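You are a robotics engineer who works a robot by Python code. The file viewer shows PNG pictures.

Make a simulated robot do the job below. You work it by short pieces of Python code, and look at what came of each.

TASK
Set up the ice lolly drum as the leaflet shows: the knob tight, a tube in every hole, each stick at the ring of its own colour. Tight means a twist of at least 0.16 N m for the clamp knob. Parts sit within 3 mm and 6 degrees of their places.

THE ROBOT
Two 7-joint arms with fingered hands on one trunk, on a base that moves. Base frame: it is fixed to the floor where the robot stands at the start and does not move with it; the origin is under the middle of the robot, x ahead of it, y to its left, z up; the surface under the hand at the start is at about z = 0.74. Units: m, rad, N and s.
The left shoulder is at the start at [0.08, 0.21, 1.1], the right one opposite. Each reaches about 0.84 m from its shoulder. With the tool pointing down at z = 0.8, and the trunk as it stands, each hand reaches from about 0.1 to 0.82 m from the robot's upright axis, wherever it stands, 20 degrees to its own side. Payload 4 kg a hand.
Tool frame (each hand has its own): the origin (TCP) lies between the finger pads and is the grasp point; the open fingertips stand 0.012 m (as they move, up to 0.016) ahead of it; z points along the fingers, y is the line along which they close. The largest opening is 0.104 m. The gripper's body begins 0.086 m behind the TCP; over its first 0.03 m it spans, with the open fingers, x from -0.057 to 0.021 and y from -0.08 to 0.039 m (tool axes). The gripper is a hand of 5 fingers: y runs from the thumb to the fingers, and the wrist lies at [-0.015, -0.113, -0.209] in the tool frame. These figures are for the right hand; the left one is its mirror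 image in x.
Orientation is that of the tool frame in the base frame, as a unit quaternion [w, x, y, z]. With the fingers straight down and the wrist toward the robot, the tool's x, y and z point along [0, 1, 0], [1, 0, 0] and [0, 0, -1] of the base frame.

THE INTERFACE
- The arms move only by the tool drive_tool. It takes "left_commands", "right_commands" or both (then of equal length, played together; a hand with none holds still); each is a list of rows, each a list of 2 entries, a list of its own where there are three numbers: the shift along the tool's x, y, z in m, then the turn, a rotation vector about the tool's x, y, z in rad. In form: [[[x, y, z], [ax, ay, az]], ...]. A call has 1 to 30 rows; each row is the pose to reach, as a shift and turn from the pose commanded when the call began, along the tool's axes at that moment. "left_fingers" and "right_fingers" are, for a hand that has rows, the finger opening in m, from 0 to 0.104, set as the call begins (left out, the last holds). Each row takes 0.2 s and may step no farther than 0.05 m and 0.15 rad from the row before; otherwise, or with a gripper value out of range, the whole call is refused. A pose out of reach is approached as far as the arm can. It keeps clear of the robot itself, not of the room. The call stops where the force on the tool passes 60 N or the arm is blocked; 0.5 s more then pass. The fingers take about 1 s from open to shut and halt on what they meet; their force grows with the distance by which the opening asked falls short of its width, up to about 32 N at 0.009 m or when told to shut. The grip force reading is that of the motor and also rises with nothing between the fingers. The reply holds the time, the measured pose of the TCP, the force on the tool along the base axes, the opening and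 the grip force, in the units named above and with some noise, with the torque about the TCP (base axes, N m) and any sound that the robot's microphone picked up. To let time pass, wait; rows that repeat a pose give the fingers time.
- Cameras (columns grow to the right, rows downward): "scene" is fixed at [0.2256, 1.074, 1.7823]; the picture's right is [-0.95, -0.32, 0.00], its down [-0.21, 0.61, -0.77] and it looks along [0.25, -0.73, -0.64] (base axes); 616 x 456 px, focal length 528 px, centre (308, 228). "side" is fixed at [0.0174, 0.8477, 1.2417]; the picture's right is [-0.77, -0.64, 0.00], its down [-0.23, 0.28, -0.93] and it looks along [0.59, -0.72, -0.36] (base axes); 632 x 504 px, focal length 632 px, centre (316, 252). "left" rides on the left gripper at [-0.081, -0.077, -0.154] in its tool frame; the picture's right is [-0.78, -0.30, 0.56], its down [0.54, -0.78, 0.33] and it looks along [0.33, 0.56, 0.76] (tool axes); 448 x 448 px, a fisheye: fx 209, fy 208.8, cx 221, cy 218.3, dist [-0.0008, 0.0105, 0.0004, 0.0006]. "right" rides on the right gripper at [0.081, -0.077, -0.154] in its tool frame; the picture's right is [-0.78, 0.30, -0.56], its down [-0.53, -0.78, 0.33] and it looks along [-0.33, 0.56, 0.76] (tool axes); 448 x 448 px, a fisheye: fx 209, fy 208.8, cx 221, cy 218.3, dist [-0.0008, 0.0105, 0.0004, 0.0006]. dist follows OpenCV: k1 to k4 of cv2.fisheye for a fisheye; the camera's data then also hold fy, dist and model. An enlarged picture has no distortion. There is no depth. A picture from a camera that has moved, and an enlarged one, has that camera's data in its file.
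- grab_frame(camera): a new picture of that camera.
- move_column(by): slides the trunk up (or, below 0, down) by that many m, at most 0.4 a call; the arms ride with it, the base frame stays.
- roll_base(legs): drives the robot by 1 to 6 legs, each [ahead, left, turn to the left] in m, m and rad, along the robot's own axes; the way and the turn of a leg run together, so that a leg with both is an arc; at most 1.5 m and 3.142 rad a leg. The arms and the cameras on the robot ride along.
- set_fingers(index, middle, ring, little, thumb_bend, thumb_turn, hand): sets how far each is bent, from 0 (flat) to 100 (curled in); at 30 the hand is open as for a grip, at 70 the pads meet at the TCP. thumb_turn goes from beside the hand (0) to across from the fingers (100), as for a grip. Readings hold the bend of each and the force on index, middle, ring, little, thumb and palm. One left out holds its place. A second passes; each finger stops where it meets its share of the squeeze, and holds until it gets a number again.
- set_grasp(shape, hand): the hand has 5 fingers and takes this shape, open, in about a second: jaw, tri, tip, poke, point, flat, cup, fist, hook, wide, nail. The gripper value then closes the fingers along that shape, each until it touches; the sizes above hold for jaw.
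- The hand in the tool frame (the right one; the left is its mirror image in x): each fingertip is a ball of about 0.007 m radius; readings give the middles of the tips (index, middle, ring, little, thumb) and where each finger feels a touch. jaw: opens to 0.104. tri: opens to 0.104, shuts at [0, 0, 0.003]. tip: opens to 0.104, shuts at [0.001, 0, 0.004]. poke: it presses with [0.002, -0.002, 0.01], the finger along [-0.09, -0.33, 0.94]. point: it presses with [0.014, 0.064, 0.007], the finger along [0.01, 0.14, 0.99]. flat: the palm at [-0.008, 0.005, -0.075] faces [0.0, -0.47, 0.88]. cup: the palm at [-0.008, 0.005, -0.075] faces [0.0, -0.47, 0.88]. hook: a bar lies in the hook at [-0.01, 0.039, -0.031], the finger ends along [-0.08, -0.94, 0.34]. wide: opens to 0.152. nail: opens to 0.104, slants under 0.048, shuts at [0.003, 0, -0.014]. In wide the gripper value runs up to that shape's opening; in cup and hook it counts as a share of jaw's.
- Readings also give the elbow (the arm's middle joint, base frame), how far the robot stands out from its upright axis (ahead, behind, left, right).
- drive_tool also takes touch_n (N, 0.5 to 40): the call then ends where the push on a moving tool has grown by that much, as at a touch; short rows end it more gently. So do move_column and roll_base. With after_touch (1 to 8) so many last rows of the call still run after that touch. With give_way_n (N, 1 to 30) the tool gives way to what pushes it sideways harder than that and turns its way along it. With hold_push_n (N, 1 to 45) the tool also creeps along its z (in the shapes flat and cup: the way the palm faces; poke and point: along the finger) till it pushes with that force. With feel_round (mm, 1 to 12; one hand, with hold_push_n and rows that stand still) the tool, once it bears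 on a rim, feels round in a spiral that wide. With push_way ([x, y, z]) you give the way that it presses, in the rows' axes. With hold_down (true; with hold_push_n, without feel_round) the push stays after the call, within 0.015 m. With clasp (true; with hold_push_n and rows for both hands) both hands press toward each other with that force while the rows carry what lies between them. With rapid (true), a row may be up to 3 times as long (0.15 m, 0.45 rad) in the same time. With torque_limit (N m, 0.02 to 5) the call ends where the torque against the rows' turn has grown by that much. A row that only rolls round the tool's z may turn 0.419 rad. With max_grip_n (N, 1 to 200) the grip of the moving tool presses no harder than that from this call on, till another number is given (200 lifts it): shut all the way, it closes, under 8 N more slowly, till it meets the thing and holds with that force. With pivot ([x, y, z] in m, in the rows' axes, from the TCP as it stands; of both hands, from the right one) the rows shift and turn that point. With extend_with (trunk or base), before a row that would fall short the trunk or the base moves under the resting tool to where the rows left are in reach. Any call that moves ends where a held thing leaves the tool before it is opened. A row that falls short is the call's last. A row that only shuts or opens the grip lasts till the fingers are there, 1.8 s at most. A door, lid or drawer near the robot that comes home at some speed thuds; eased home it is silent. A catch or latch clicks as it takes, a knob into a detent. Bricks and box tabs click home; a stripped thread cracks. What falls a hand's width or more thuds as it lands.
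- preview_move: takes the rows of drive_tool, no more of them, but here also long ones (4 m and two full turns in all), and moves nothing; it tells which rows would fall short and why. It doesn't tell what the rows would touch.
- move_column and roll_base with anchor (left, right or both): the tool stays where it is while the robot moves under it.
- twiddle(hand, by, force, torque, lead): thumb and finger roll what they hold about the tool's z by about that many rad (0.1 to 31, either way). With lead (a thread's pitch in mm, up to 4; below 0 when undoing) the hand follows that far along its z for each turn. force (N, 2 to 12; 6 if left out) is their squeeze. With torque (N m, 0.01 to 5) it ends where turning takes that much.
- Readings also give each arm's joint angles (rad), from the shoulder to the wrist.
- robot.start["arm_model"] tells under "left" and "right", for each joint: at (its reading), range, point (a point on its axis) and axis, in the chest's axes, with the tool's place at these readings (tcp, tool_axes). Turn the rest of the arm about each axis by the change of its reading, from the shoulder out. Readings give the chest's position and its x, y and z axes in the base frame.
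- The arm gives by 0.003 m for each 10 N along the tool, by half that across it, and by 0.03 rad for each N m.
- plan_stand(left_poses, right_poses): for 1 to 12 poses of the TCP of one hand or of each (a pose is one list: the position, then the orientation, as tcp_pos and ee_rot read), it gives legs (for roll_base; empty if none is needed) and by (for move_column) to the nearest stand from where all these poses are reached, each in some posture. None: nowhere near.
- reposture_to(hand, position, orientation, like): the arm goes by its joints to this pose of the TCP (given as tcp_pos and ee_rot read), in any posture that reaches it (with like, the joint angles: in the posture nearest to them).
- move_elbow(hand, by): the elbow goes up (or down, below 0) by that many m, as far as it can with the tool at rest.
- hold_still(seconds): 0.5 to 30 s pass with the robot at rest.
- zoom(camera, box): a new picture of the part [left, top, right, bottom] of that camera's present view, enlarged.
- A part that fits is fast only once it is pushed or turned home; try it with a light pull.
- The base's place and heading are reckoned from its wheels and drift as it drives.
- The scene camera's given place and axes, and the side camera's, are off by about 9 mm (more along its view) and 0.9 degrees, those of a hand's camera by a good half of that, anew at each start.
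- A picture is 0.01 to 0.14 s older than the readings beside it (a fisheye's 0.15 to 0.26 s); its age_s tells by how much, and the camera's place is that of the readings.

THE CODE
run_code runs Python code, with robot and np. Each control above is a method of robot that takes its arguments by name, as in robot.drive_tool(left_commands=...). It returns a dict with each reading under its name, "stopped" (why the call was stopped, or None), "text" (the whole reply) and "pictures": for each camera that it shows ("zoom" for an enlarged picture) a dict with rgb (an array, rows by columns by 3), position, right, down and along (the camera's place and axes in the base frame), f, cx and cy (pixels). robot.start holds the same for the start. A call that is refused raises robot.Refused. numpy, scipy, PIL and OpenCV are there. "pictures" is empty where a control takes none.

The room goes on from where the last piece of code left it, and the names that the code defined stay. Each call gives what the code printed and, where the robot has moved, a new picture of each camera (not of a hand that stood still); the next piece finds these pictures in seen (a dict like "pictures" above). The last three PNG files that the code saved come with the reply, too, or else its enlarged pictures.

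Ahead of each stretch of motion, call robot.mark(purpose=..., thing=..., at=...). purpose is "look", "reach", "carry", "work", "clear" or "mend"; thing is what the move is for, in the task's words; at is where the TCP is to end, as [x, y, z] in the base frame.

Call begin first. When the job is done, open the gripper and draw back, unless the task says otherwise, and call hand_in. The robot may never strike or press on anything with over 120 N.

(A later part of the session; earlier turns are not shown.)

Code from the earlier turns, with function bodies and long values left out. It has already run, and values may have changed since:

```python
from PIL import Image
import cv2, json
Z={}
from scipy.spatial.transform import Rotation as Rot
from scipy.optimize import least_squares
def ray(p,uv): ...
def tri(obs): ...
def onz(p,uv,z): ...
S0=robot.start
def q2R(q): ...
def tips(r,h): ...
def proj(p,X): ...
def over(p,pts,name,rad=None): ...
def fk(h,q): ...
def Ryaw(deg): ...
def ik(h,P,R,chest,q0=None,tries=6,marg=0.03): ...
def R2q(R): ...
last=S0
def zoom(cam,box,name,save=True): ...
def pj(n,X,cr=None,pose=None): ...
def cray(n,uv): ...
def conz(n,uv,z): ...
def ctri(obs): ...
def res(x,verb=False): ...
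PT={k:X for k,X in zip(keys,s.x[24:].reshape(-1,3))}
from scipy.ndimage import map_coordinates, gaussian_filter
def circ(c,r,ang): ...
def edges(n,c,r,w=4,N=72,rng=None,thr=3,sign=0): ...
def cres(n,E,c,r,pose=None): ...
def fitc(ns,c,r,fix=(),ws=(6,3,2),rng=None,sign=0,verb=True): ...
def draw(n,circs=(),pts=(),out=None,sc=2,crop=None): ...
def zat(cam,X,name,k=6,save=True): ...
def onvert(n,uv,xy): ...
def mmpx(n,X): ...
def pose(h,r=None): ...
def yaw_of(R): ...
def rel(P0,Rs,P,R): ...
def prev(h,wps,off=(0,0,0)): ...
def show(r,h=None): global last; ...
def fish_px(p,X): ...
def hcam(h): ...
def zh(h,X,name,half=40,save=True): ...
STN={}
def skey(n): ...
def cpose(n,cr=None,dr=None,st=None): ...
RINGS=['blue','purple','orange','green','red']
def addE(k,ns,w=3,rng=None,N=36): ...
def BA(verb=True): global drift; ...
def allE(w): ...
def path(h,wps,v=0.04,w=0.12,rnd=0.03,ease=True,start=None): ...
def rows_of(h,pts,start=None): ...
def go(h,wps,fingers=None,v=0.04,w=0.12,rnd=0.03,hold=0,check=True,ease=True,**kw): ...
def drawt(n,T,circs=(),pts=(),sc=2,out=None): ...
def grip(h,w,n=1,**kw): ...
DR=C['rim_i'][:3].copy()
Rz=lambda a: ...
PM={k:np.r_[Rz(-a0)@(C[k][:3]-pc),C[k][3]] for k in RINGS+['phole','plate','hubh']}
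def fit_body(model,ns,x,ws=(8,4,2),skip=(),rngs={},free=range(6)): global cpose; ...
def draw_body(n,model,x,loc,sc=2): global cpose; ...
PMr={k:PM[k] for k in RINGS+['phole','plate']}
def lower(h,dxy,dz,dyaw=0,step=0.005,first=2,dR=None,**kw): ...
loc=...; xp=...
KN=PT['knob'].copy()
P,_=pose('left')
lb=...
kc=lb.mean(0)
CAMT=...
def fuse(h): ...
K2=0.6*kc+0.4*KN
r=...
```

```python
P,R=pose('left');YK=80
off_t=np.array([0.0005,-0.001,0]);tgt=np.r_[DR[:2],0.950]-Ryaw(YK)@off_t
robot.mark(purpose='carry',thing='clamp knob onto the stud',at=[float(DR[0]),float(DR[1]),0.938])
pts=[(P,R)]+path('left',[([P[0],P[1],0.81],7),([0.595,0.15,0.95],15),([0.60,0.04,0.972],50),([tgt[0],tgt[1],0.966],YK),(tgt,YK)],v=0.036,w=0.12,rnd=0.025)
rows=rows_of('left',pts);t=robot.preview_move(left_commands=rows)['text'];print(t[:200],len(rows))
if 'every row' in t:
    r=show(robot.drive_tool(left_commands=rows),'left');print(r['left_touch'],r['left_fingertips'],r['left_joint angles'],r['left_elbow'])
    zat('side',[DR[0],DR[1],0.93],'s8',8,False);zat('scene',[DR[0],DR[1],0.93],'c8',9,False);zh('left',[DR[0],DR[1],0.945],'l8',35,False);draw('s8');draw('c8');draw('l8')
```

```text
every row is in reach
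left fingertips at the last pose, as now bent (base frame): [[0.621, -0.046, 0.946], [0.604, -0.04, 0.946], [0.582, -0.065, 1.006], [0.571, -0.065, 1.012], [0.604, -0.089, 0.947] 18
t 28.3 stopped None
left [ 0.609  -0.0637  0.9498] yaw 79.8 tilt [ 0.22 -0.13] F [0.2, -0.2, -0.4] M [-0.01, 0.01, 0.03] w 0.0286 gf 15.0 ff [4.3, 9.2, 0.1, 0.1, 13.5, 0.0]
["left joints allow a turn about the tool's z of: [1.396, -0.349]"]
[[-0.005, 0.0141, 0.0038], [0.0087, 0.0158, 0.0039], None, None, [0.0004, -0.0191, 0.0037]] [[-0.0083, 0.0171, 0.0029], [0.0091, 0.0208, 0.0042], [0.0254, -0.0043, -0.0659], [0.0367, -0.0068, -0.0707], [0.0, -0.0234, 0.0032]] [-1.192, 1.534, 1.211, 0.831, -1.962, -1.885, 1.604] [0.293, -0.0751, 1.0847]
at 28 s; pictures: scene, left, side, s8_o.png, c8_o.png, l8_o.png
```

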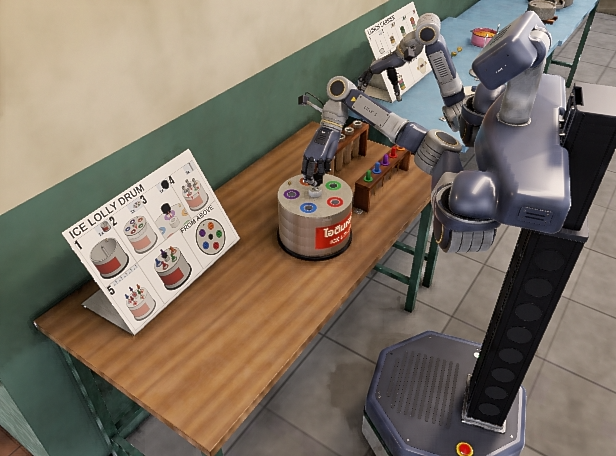

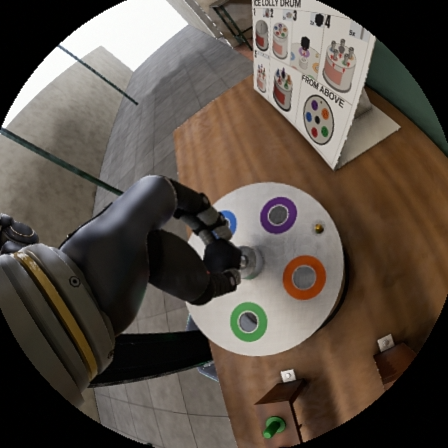

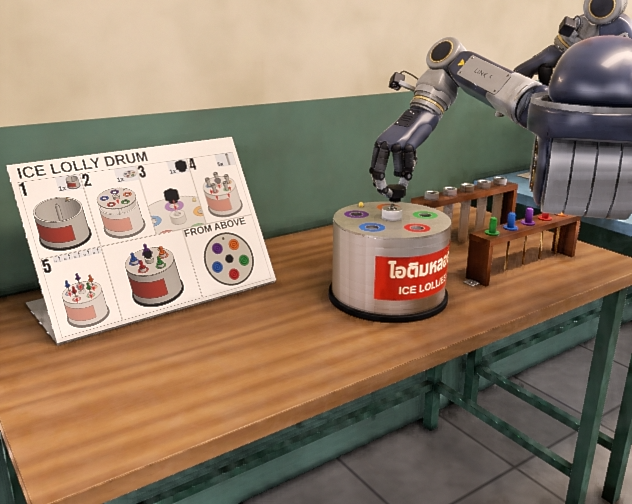

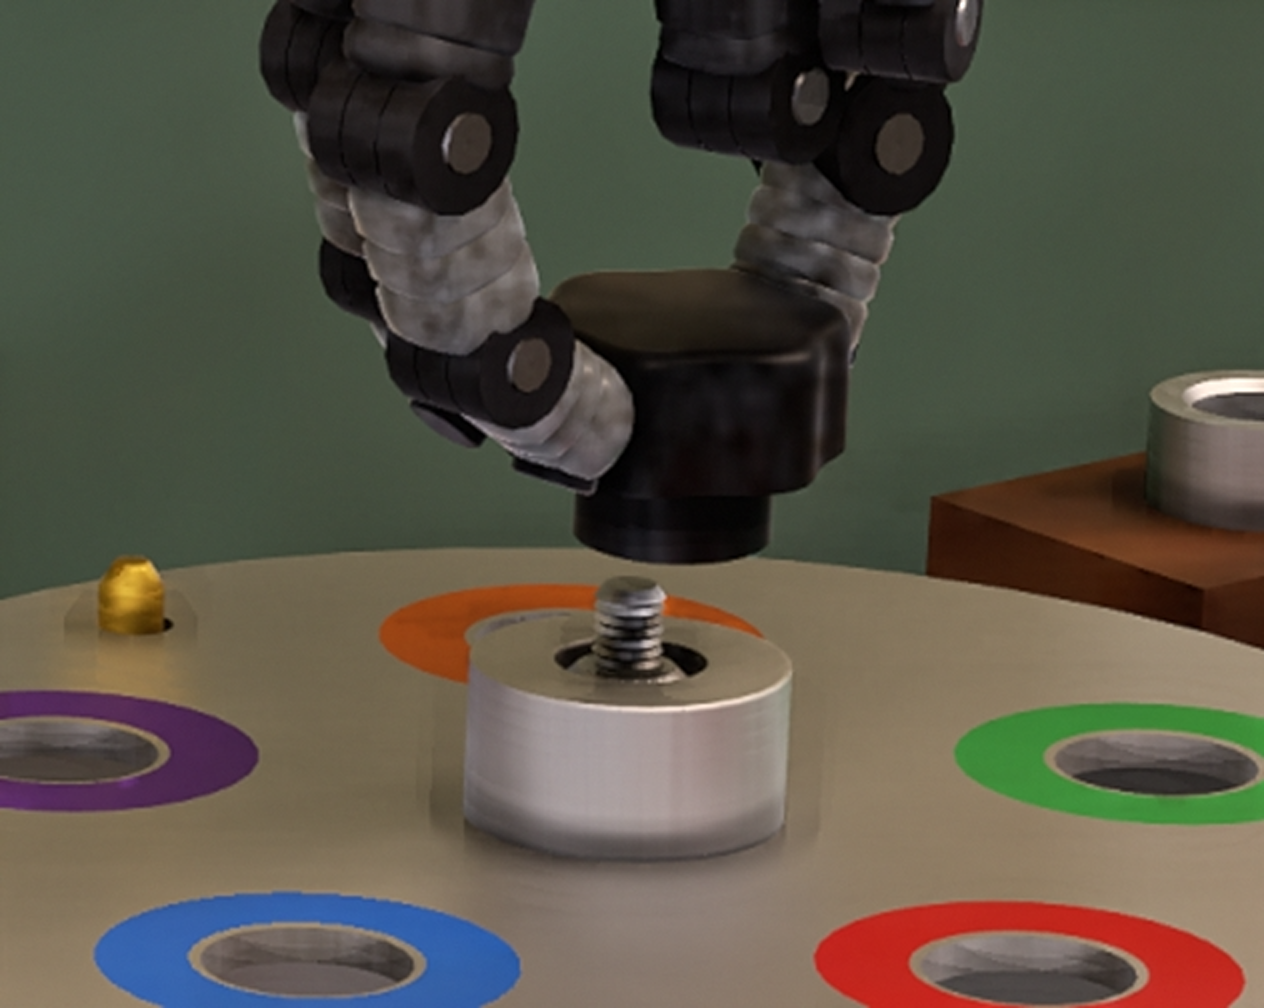

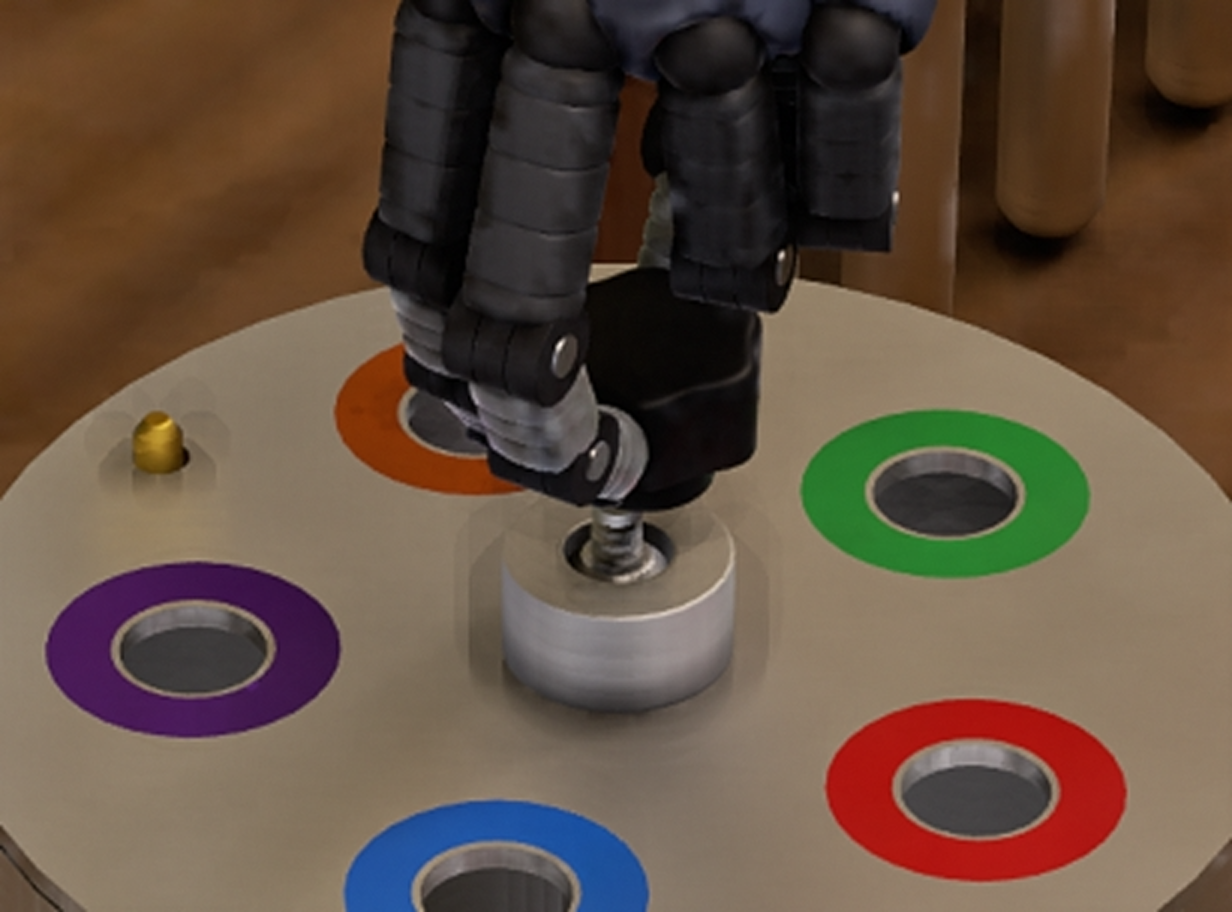

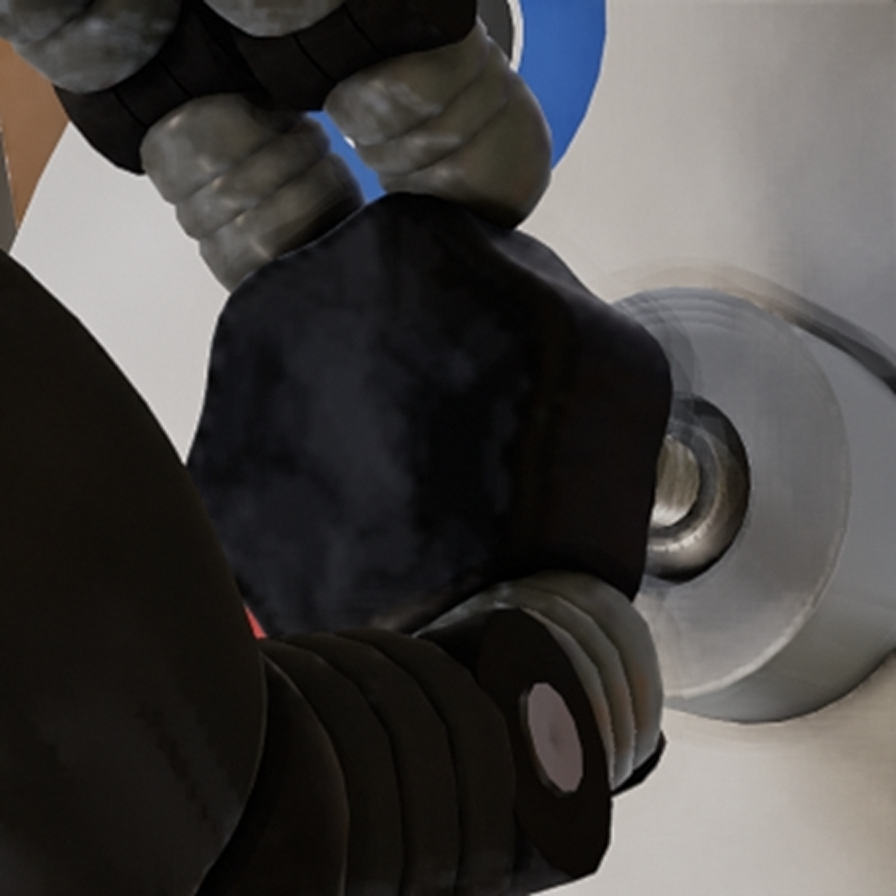

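```python
zh('right',[DR[0],DR[1],0.935],'r8',12,False)
print('neck bottom',ctri([('s8',(336,268)),('c8',(320.7,235.5))]),'stud',PT['stud'])
th=np.linspace(0,2*np.pi,120,endpoint=False)
def knob_rings(x,a=0.0171,b=0.0012):
    B=Rot.from_rotvec([x[3],x[4],0]).as_matrix()@Rz(x[5]);rr=a+b*np.cos(6*th)
    ring=lambda r,z:np.c_[r*np.cos(th),r*np.sin(th),np.full(120,z)]@B.T+x[:3]
    return [[ring(0.011,0),ring(0.011,0.009)],[ring(rr,0.009),ring(rr,0.0225)],[ring(rr,0.0225),ring(rr-0.0013,0.024)]]
def knob_mask(n,x,sc=4):
    H,W=Z[n]['rgb'].shape[:2];m=np.zeros((H*sc,W*sc),np.uint8)
    for A,B in knob_rings(x):
        a=np.round((pj(n,A)[0]*sc-.5)*16).astype(np.int32);b=np.round((pj(n,B)[0]*sc-.5)*16).astype(np.int32)
        cv2.fillPoly(m,[a],255,8,4);cv2.fillPoly(m,[b],255,8,4)
        for i in range(120): cv2.fillConvexPoly(m,np.array([a[i-1],a[i],b[i],b[i-1]]),255,8,4)
    return m
def knob_sd(n,x,E):
    m=knob_mask(n,x,2);d=cv2.distanceTransform(255-m,cv2.DIST_L2,5)-cv2.distanceTransform(m,cv2.DIST_L2,5)
    return map_coordinates(d,[E[:,1]-.5,E[:,0]-.5],order=1)/2
KE={'s8':np.array([(574,520),(580,541),(620,557),(672,563),(730,560),(768,541),(770,510),(800,490),(846,445),(848,390),(846,320),(820,291),(735,269),(680,271),(600,272),(560,285)],float),
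'c8':np.array([(760,330),(757,400),(754,455),(735,468),(712,485),(690,505),(660,511),(650,267),(620,274),(592,284)],float),
'l8':np.array([(410,193),(370,202),(232,293),(212,340),(205,400),(192,460),(640,325),(671,375),(660,450),(650,530),(643,590),(560,270)],float)}
def kf(x): return np.concatenate([knob_sd(n,x,E)*mmpx(n,x[:3]) for n,E in KE.items()])
def kfit(x0,free=range(6)):
    x=np.array(x0,float);st=np.array([3e-4]*3+[.015]*2+[.05]);free=list(free)
    for it in range(8):
        r0=kf(x);J=np.stack([(kf(x+np.eye(6)[j]*st[j])-kf(x-np.eye(6)[j]*st[j]))/2 for j in free],1)
        w=1/np.sqrt(1+(r0/0.5)**2);x[free]-=np.linalg.lstsq(J*w[:,None],r0*w,rcond=None)[0]*st[free]
    print(x[:3],np.degrees(x[3:]),kf(x).round(1));return x
def kdraw(n,x):
    im=cv2.resize(Z[n]['rgb'],None,fx=2,fy=2,interpolation=cv2.INTER_CUBIC);im=(255*(im/255.)**0.7).astype(np.uint8)
    cs,_=cv2.findContours(knob_mask(n,x,2),cv2.RETR_EXTERNAL,cv2.CHAIN_APPROX_NONE);cv2.drawContours(im,cs,-1,(0,255,0),1);Image.fromarray(im).save(n+'_o.png')
xk=kfit([0.606,-0.067,0.929,0,0,np.radians(46)])
KE2=KE.pop('l8');xk2=kfit(xk);KE['l8']=KE2
for n in('s8','r8','l8'): kdraw(n,xk)
```

```text
neck bottom (array([ 0.605 , -0.0668,  0.9262]), [0.2, 0.2]) stud [ 0.608  -0.0636  0.9206]
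[ 0.6044 -0.0663  0.9282] [-4.604  -2.4571 46.837 ] [ 0.   0.8  0.6  0.5  0.7  0.4 -0.5  0.   0.8  0.6  0.3  1.1  0.2 -0.2  0.2  0.2  0.   0.   0.1 -0.3  0.3  0.7  0.4  0.5  0.7  0.8  3.   3.   2.7  1.5  0.9
  1.3  3.   1.9  0.4  0.   0.8  2.1]
[ 0.6047 -0.0671  0.9279] [-6.0461 -3.1844 47.1089] [ 0.2  0.8  0.3  0.2  0.4  0.2 -0.7 -0.5  0.6  0.5  0.3  1.2  0.  -0.3  0.2  0.4  0.  -0.2  0.1 -0.4  0.5  0.7  0.4  0.4  0.7  0.7]
at 28 s; pictures: s8_o.png, r8_o.png, l8_o.png
```

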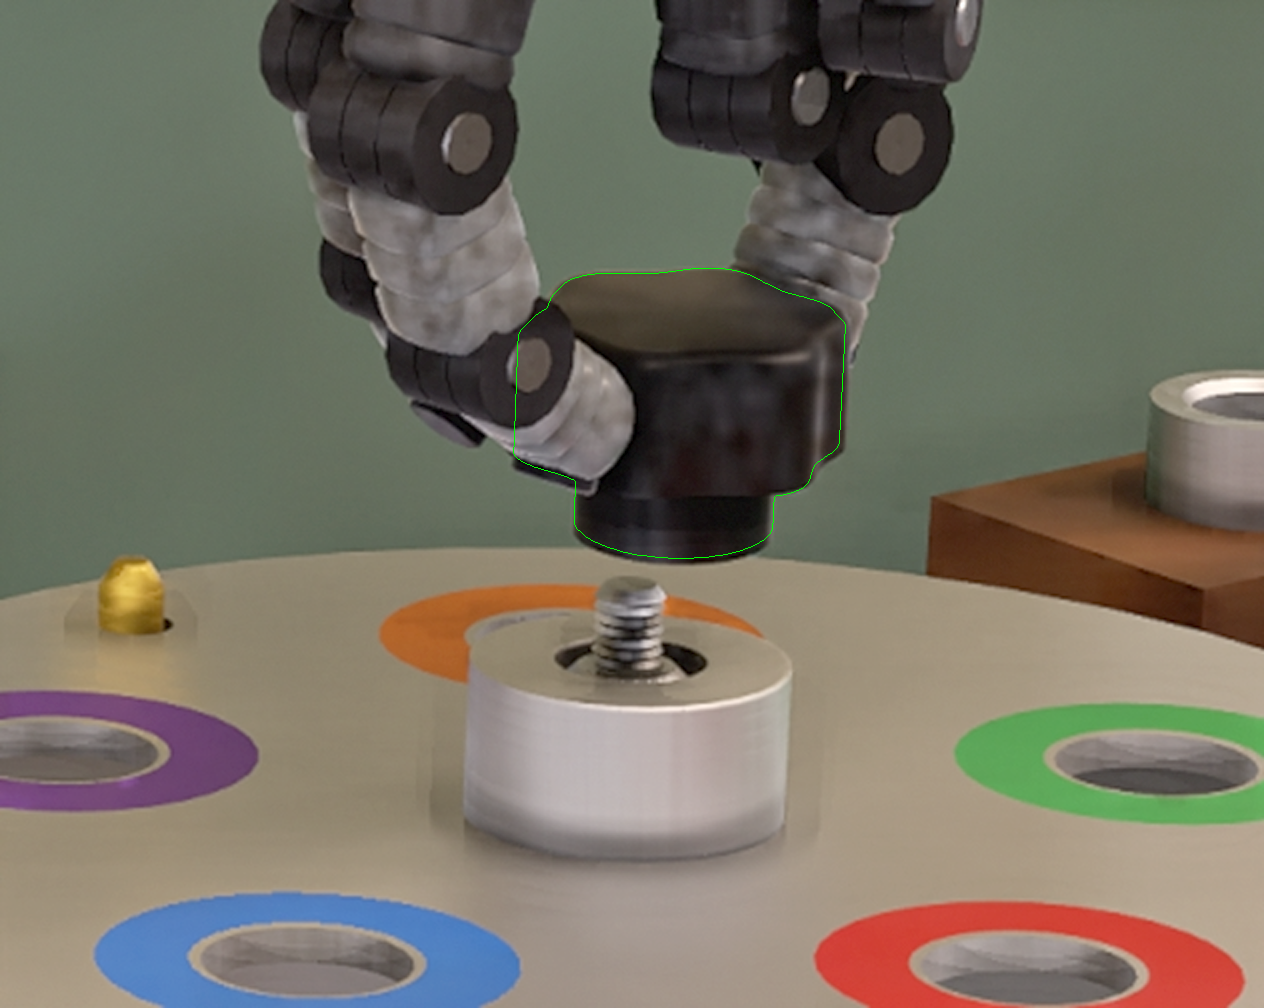

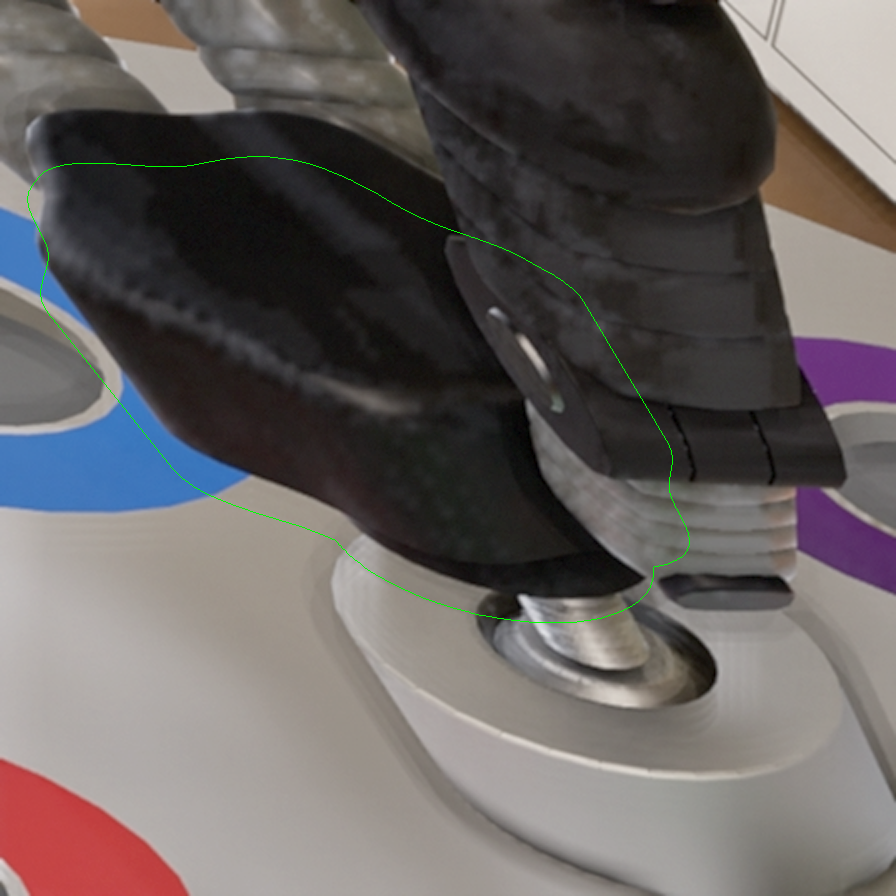

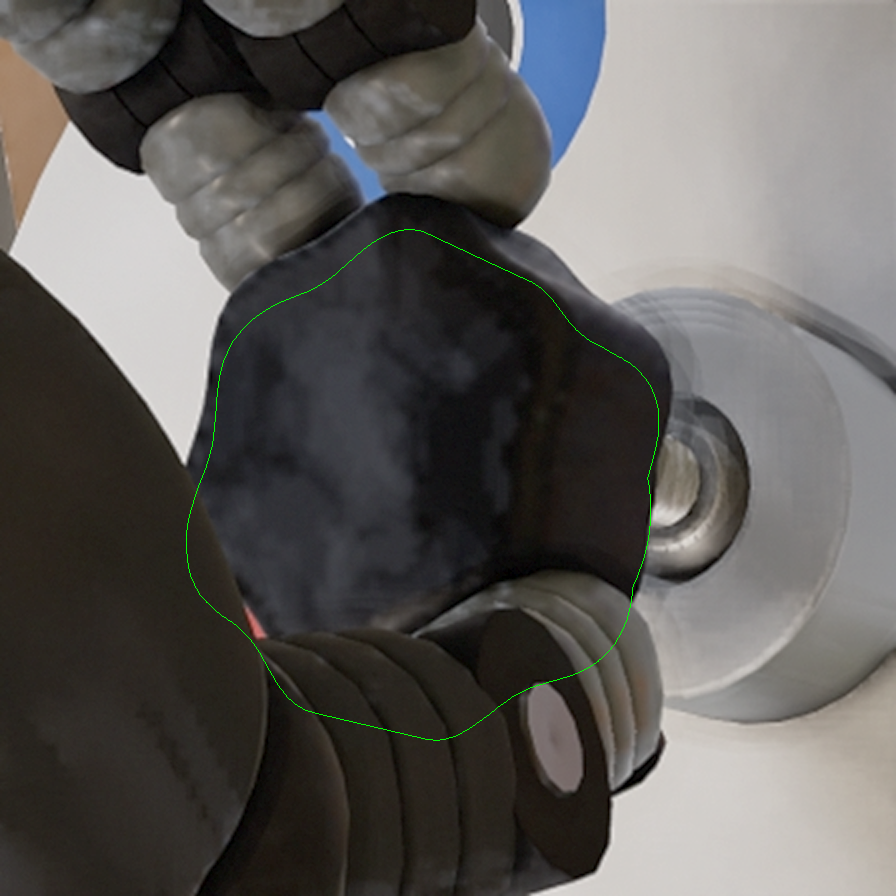

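```python
xp,loc=fit_body({k:PM[k] for k in RINGS+['hubh']},['c6','s8','c8','s5'],xp,ws=(3,2),skip=[('orange','s8'),('orange','s5'),('orange','c8'),('hubh','s5'),('red','c6')],free=[0,1,2,5])
xp[3:5]=0
def on_plate(k,x=None):
    x=xp if x is None else x;return np.r_[x[:3]+Rz(x[5])@PM[k][:3],PM[k][3]]
PM['hubo']=np.r_[PM['hubh'][:3],0.018]
def register(n,obs):
    k=skey(n);STN[k]=np.zeros(6)
    def f(y):
        STN[k]=y.copy();return np.r_[np.concatenate([cres(n,np.array(E,float)/2,c[:3],c[3])*mmpx(n,c[:3])/0.15 for c,E in obs]),y/([.001]*3+[.002]*3)]
    s=least_squares(f,np.zeros(6),x_scale=1e-3,loss='soft_l1');f(s.x);print(n,s.x,s.fun[:-6].round(1))
sk_r=skey('r8');print('right station known:',sk_r in STN,STN.get(sk_r))
register('l8',[(on_plate('hubh'),[(700,396),(735,425),(749,480),(735,535),(700,573),(665,582)]),(on_plate('hubo'),[(680,288),(640,293),(800,335),(838,400),(850,490),(830,575),(780,655),(720,692),(680,695)])])
register('r8',[(on_plate('hubh'),[(478,620),(500,655),(560,691),(640,708),(700,695),(717,670),(700,640),(665,612)]),(on_plate('hubo'),[(335,575),(350,620),(420,690),(520,745),(620,771),(700,778),(790,762),(843,715)])])
KE['r8']=np.array([(70,111),(170,113),(270,111),(330,120),(400,152),(28,135),(85,320),(130,380),(175,432),(240,469),(320,503),(400,550),(480,585),(560,597),(620,592)],float)
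KE['l8']=KE['l8'][:-1]
xk=kfit(xk)
for n in('s8','r8','l8'): kdraw(n,xk)
print(xp)
```

```text
[ 0.608  -0.0647  0.8939] [  0.1    0.08 -15.3 ] {'blu/c6': 0.1, 'pur/c6': 0.1, 'ora/c6': 0.2, 'gre/c6': 0.1, 'hub/c6': 0.2, 'blu/s8': 0.2, 'pur/s8': 0.2, 'gre/s8': 0.3, 'red/s8': 0.2, 'hub/s8': 0.3, 'blu/c8': 0.2, 'pur/c8': 0.2, 'gre/c8': 0.2, 'red/c8': 0.2, 'hub/c8': 0.3, 'blu/s5': 0.2, 'pur/s5': 0.1, 'gre/s5': 0.2, 'red/s5': 0.1}
right station known: False None
l8 [-0.0005  0.0018 -0.0025 -0.0008 -0.0006  0.0001] [ 0.5  1.  -0.3 -0.3  0.  -1.6 -1.6 -1.2  0.8 -0.3 -1.1 -0.9  2.8  2.6 -1.7]
r8 [ 0.0005  0.002  -0.0006 -0.0009 -0.0011 -0.0009] [ 0.3  0.3  1.2  0.6 -2.2 -0.8 -0.7  1.2 -1.3 -5.4 -3.6  0.9  0.5  0.2 -1.8  0.2]
[ 0.6044 -0.0655  0.9288] [-3.2314 -1.9593 47.9619] [-0.3  1.   1.1  1.2  1.3  0.9 -0.2  0.7  1.2  1.   0.4  0.8  0.  -0.5 -0.2 -0.4  0.4  0.2  0.5  0.3  0.5  0.9  0.6  0.4  0.5  0.7  0.1  0.5  0.9  0.7  0.9
  0.6  0.5  1.   1.   0.9  1.4  2.5  2.7  1.8  2.3  2.5  1.8 -0.3 -0.2 -0.7 -1.1 -0.4 -1.1 -0.5 -0.2  0.5]
[ 0.608  -0.0647  0.8939  0.      0.     -0.267 ]
at 28 s; pictures: s8_o.png, r8_o.png, l8_o.png
```

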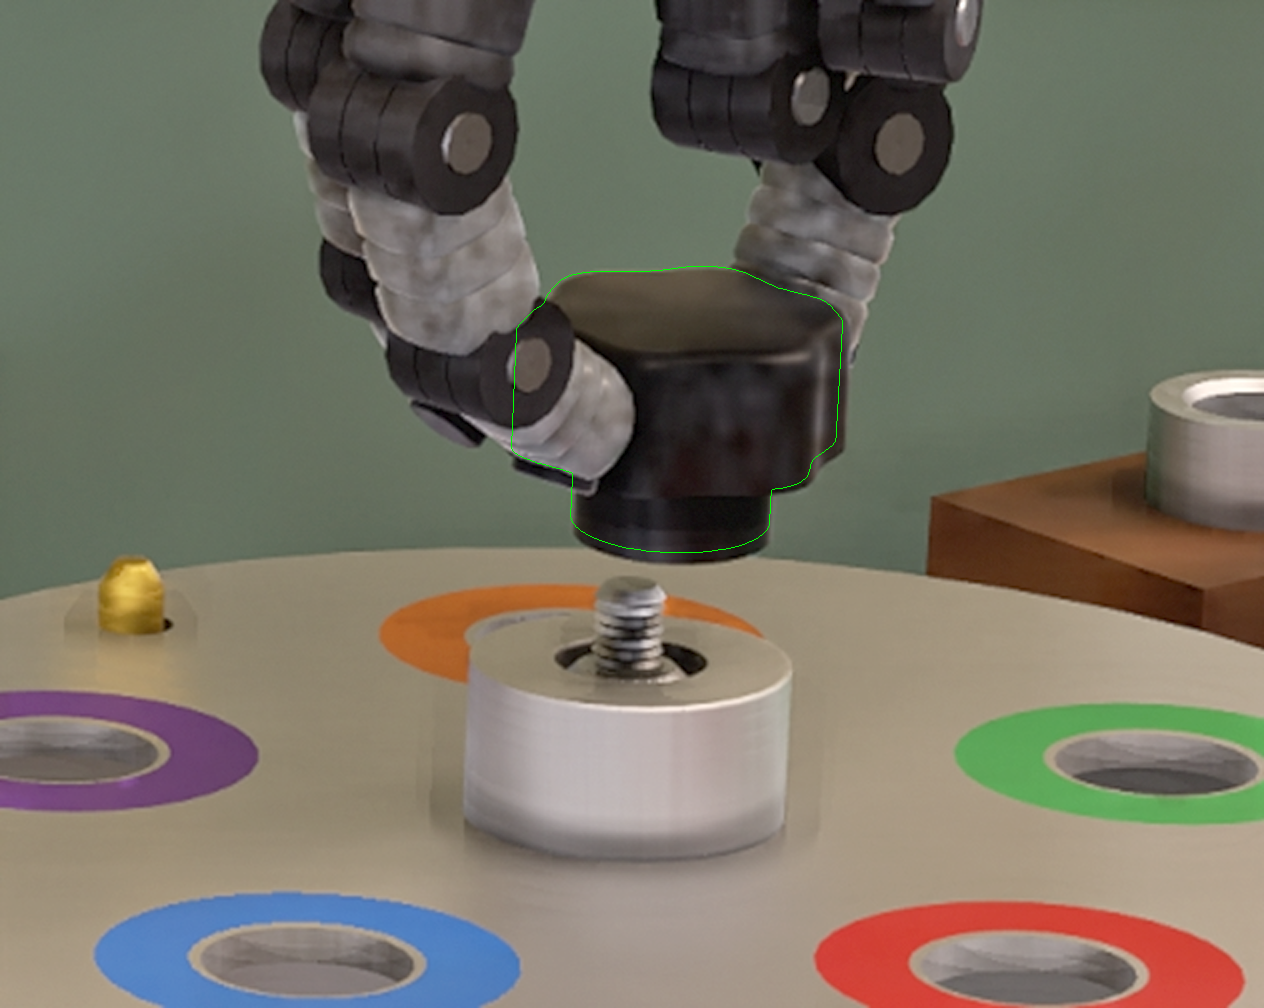

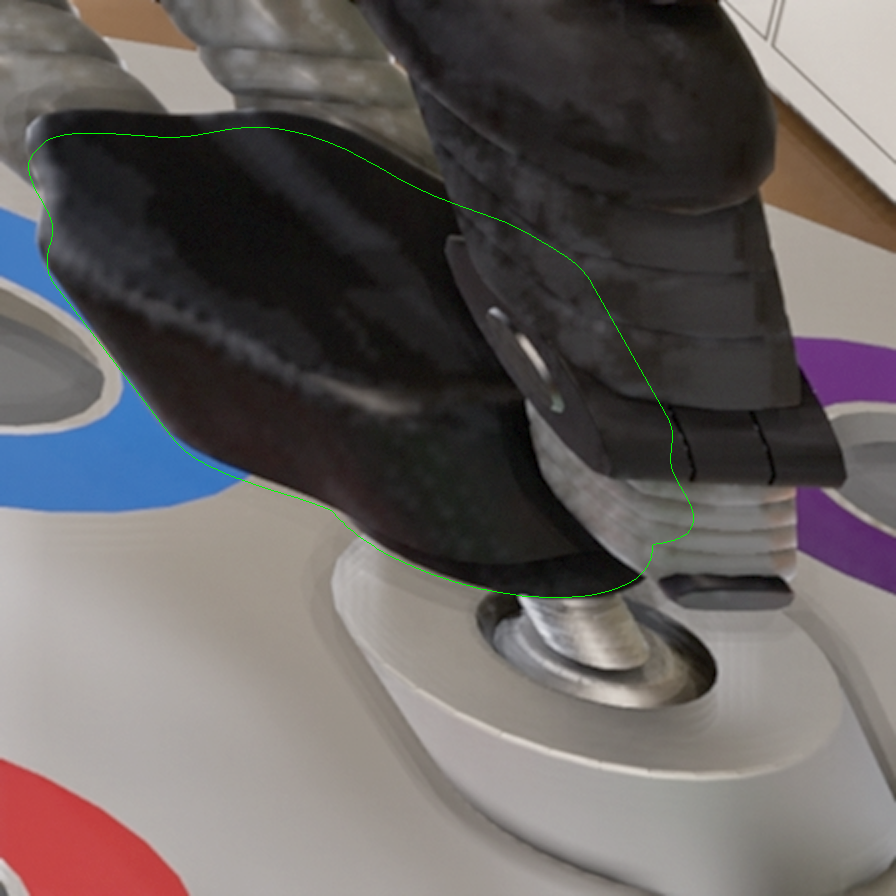

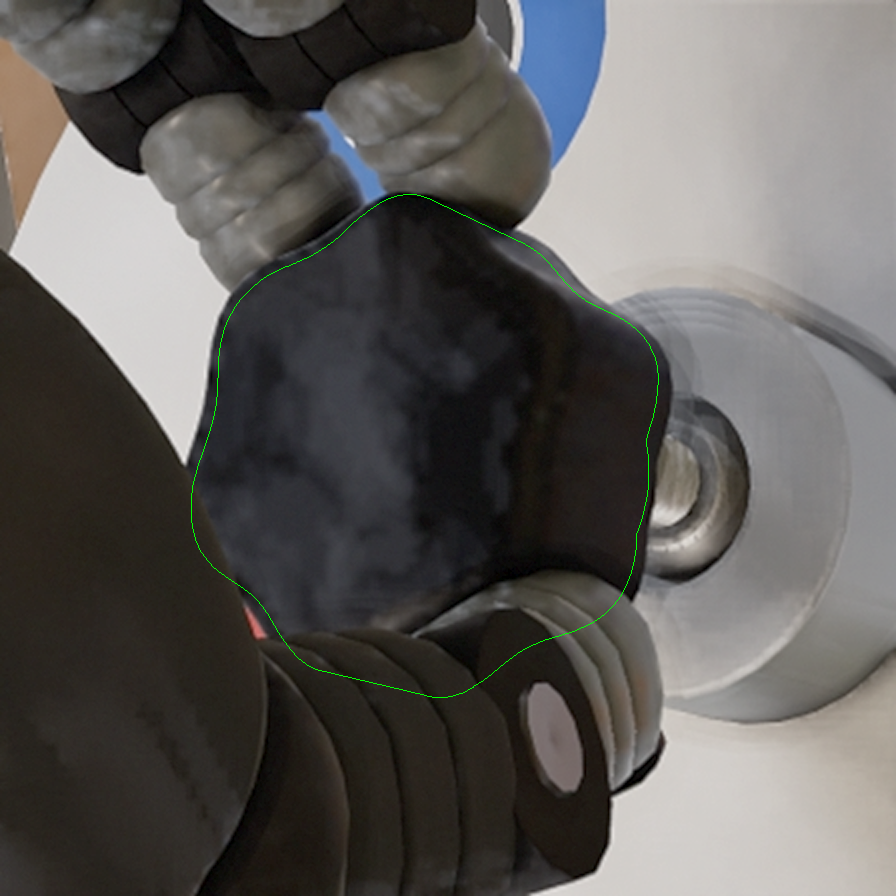

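```python
KS=np.array([0.0177,0.0013,0.011,0.009,0.025,0.0012])
def knob_rings(x):
    a,b,rn,hn,ht,ch=x[6:12] if len(x)>6 else KS
    B=Rot.from_rotvec([x[3],x[4],0]).as_matrix()@Rz(x[5]);rr=a+b*np.cos(6*th)
    ring=lambda r,z:np.c_[r*np.cos(th),r*np.sin(th),np.full(120,z)]@B.T+x[:3]
    return [[ring(rn,0),ring(rn,hn)],[ring(rr,hn),ring(rr,ht-ch)],[ring(rr,ht-ch),ring(rr-ch,ht)]]
def kfit(x0,free=range(6),its=8):
    x=np.array(x0,float);st=np.array([3e-4]*3+[.015]*2+[.05]+[3e-4]*6)[:len(x)];free=list(free);I=np.eye(len(x))
    for it in range(its):
        r0=kf(x);J=np.stack([(kf(x+I[j]*st[j])-kf(x-I[j]*st[j]))/2 for j in free],1)
        w=1/np.sqrt(1+(r0/0.4)**2);x[free]-=np.linalg.lstsq(J*w[:,None],r0*w,rcond=None)[0]*st[free]
    print(x[:3],np.degrees(x[3:6]),x[6:]*1000,kf(x).round(1));return x
KEh=KE;KE={}
for n,t in(('s_knob',42),('c_knob',42)):
    g=gaussian_filter(Z[n]['rgb'].astype(float),(1,1,0));m=((g[...,0]-g[...,2]<14)).astype(np.uint8)
    nl,lab=cv2.connectedComponents(m);u=pj(n,KN-[0,0,.01])[0][0].astype(int);m=(lab==lab[u[1],u[0]]).astype(np.uint8)
    c=max(cv2.findContours(m,cv2.RETR_EXTERNAL,cv2.CHAIN_APPROX_NONE)[0],key=len)[:,0].astype(float)
    KE[n]=(c[::len(c)//40]+.5)*2
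xt=kfit(np.r_[0.590,0.169,0.7395,0,0,np.radians(34),KS],free=[0,1,2,5,6,7,8,9,10],its=6)
kdraw('s_knob',xt)
KS=xt[6:].copy();KE=KEh;xk=kfit(xk[:6])
for n in('s8','r8'): kdraw(n,xk)
```

```text
[0.5893 0.17   0.7392] [ 0.     0.    32.606] [16.5546  1.1903 11.2123  9.8591 25.7438  1.2   ] [-0.1  0.1  0.2 -0.1 -0.3  0.  -0.2 -0.6 -0.2 -0.3 -1.5 -1.5 -1.7 -4.2 -4.3 -4.3 -2.5 -0.7  0.3 -0.1 -0.5 -0.2 -0.1  0.  -0.2 -0.4 -0.4 -0.8 -0.1  0.   0.3
  0.2  0.6  0.7  0.5  0.4  0.3 -0.1  0.1  0.2  0.1 -0.2  0.2 -0.2  0.2  0.  -0.2  0.  -0.1  0.2  0.2 -0.1  0.2  0.4  0.2 -0.2  0.   0.8  1.3  3.5  2.9  1.2
  0.1  1.6  1.9  1.   1.   1.3  0.8  0.2  0.1 -0.2 -0.9 -1.5 -2.7 -3.1 -2.5  0.   0.4  0.  -0.2 -0.1 -0.1 -0.1  0.  -0.2]
[ 0.6045 -0.0647  0.9282] [-0.8029 -2.7814 43.5992] [] [-1.1  0.4  0.7  0.6  0.6  0.6  0.2  1.4  1.6  1.3  0.3  0.6 -0.6 -0.9 -1.3 -0.3  0.2  0.5  1.3  0.5  0.2  0.3 -0.2  0.2  0.5 -0.4  0.5  0.3 -0.2  0.2  0.2
 -0.4  1.5  1.8  0.7  0.7  2.3  0.2  0.8  0.5  1.   1.4  0.  -0.1 -0.1 -0.4 -0.1 -0.2 -1.5 -1.  -0.7  0.1]
at 28 s; pictures: s_knob_o.png, s8_o.png, r8_o.png
```

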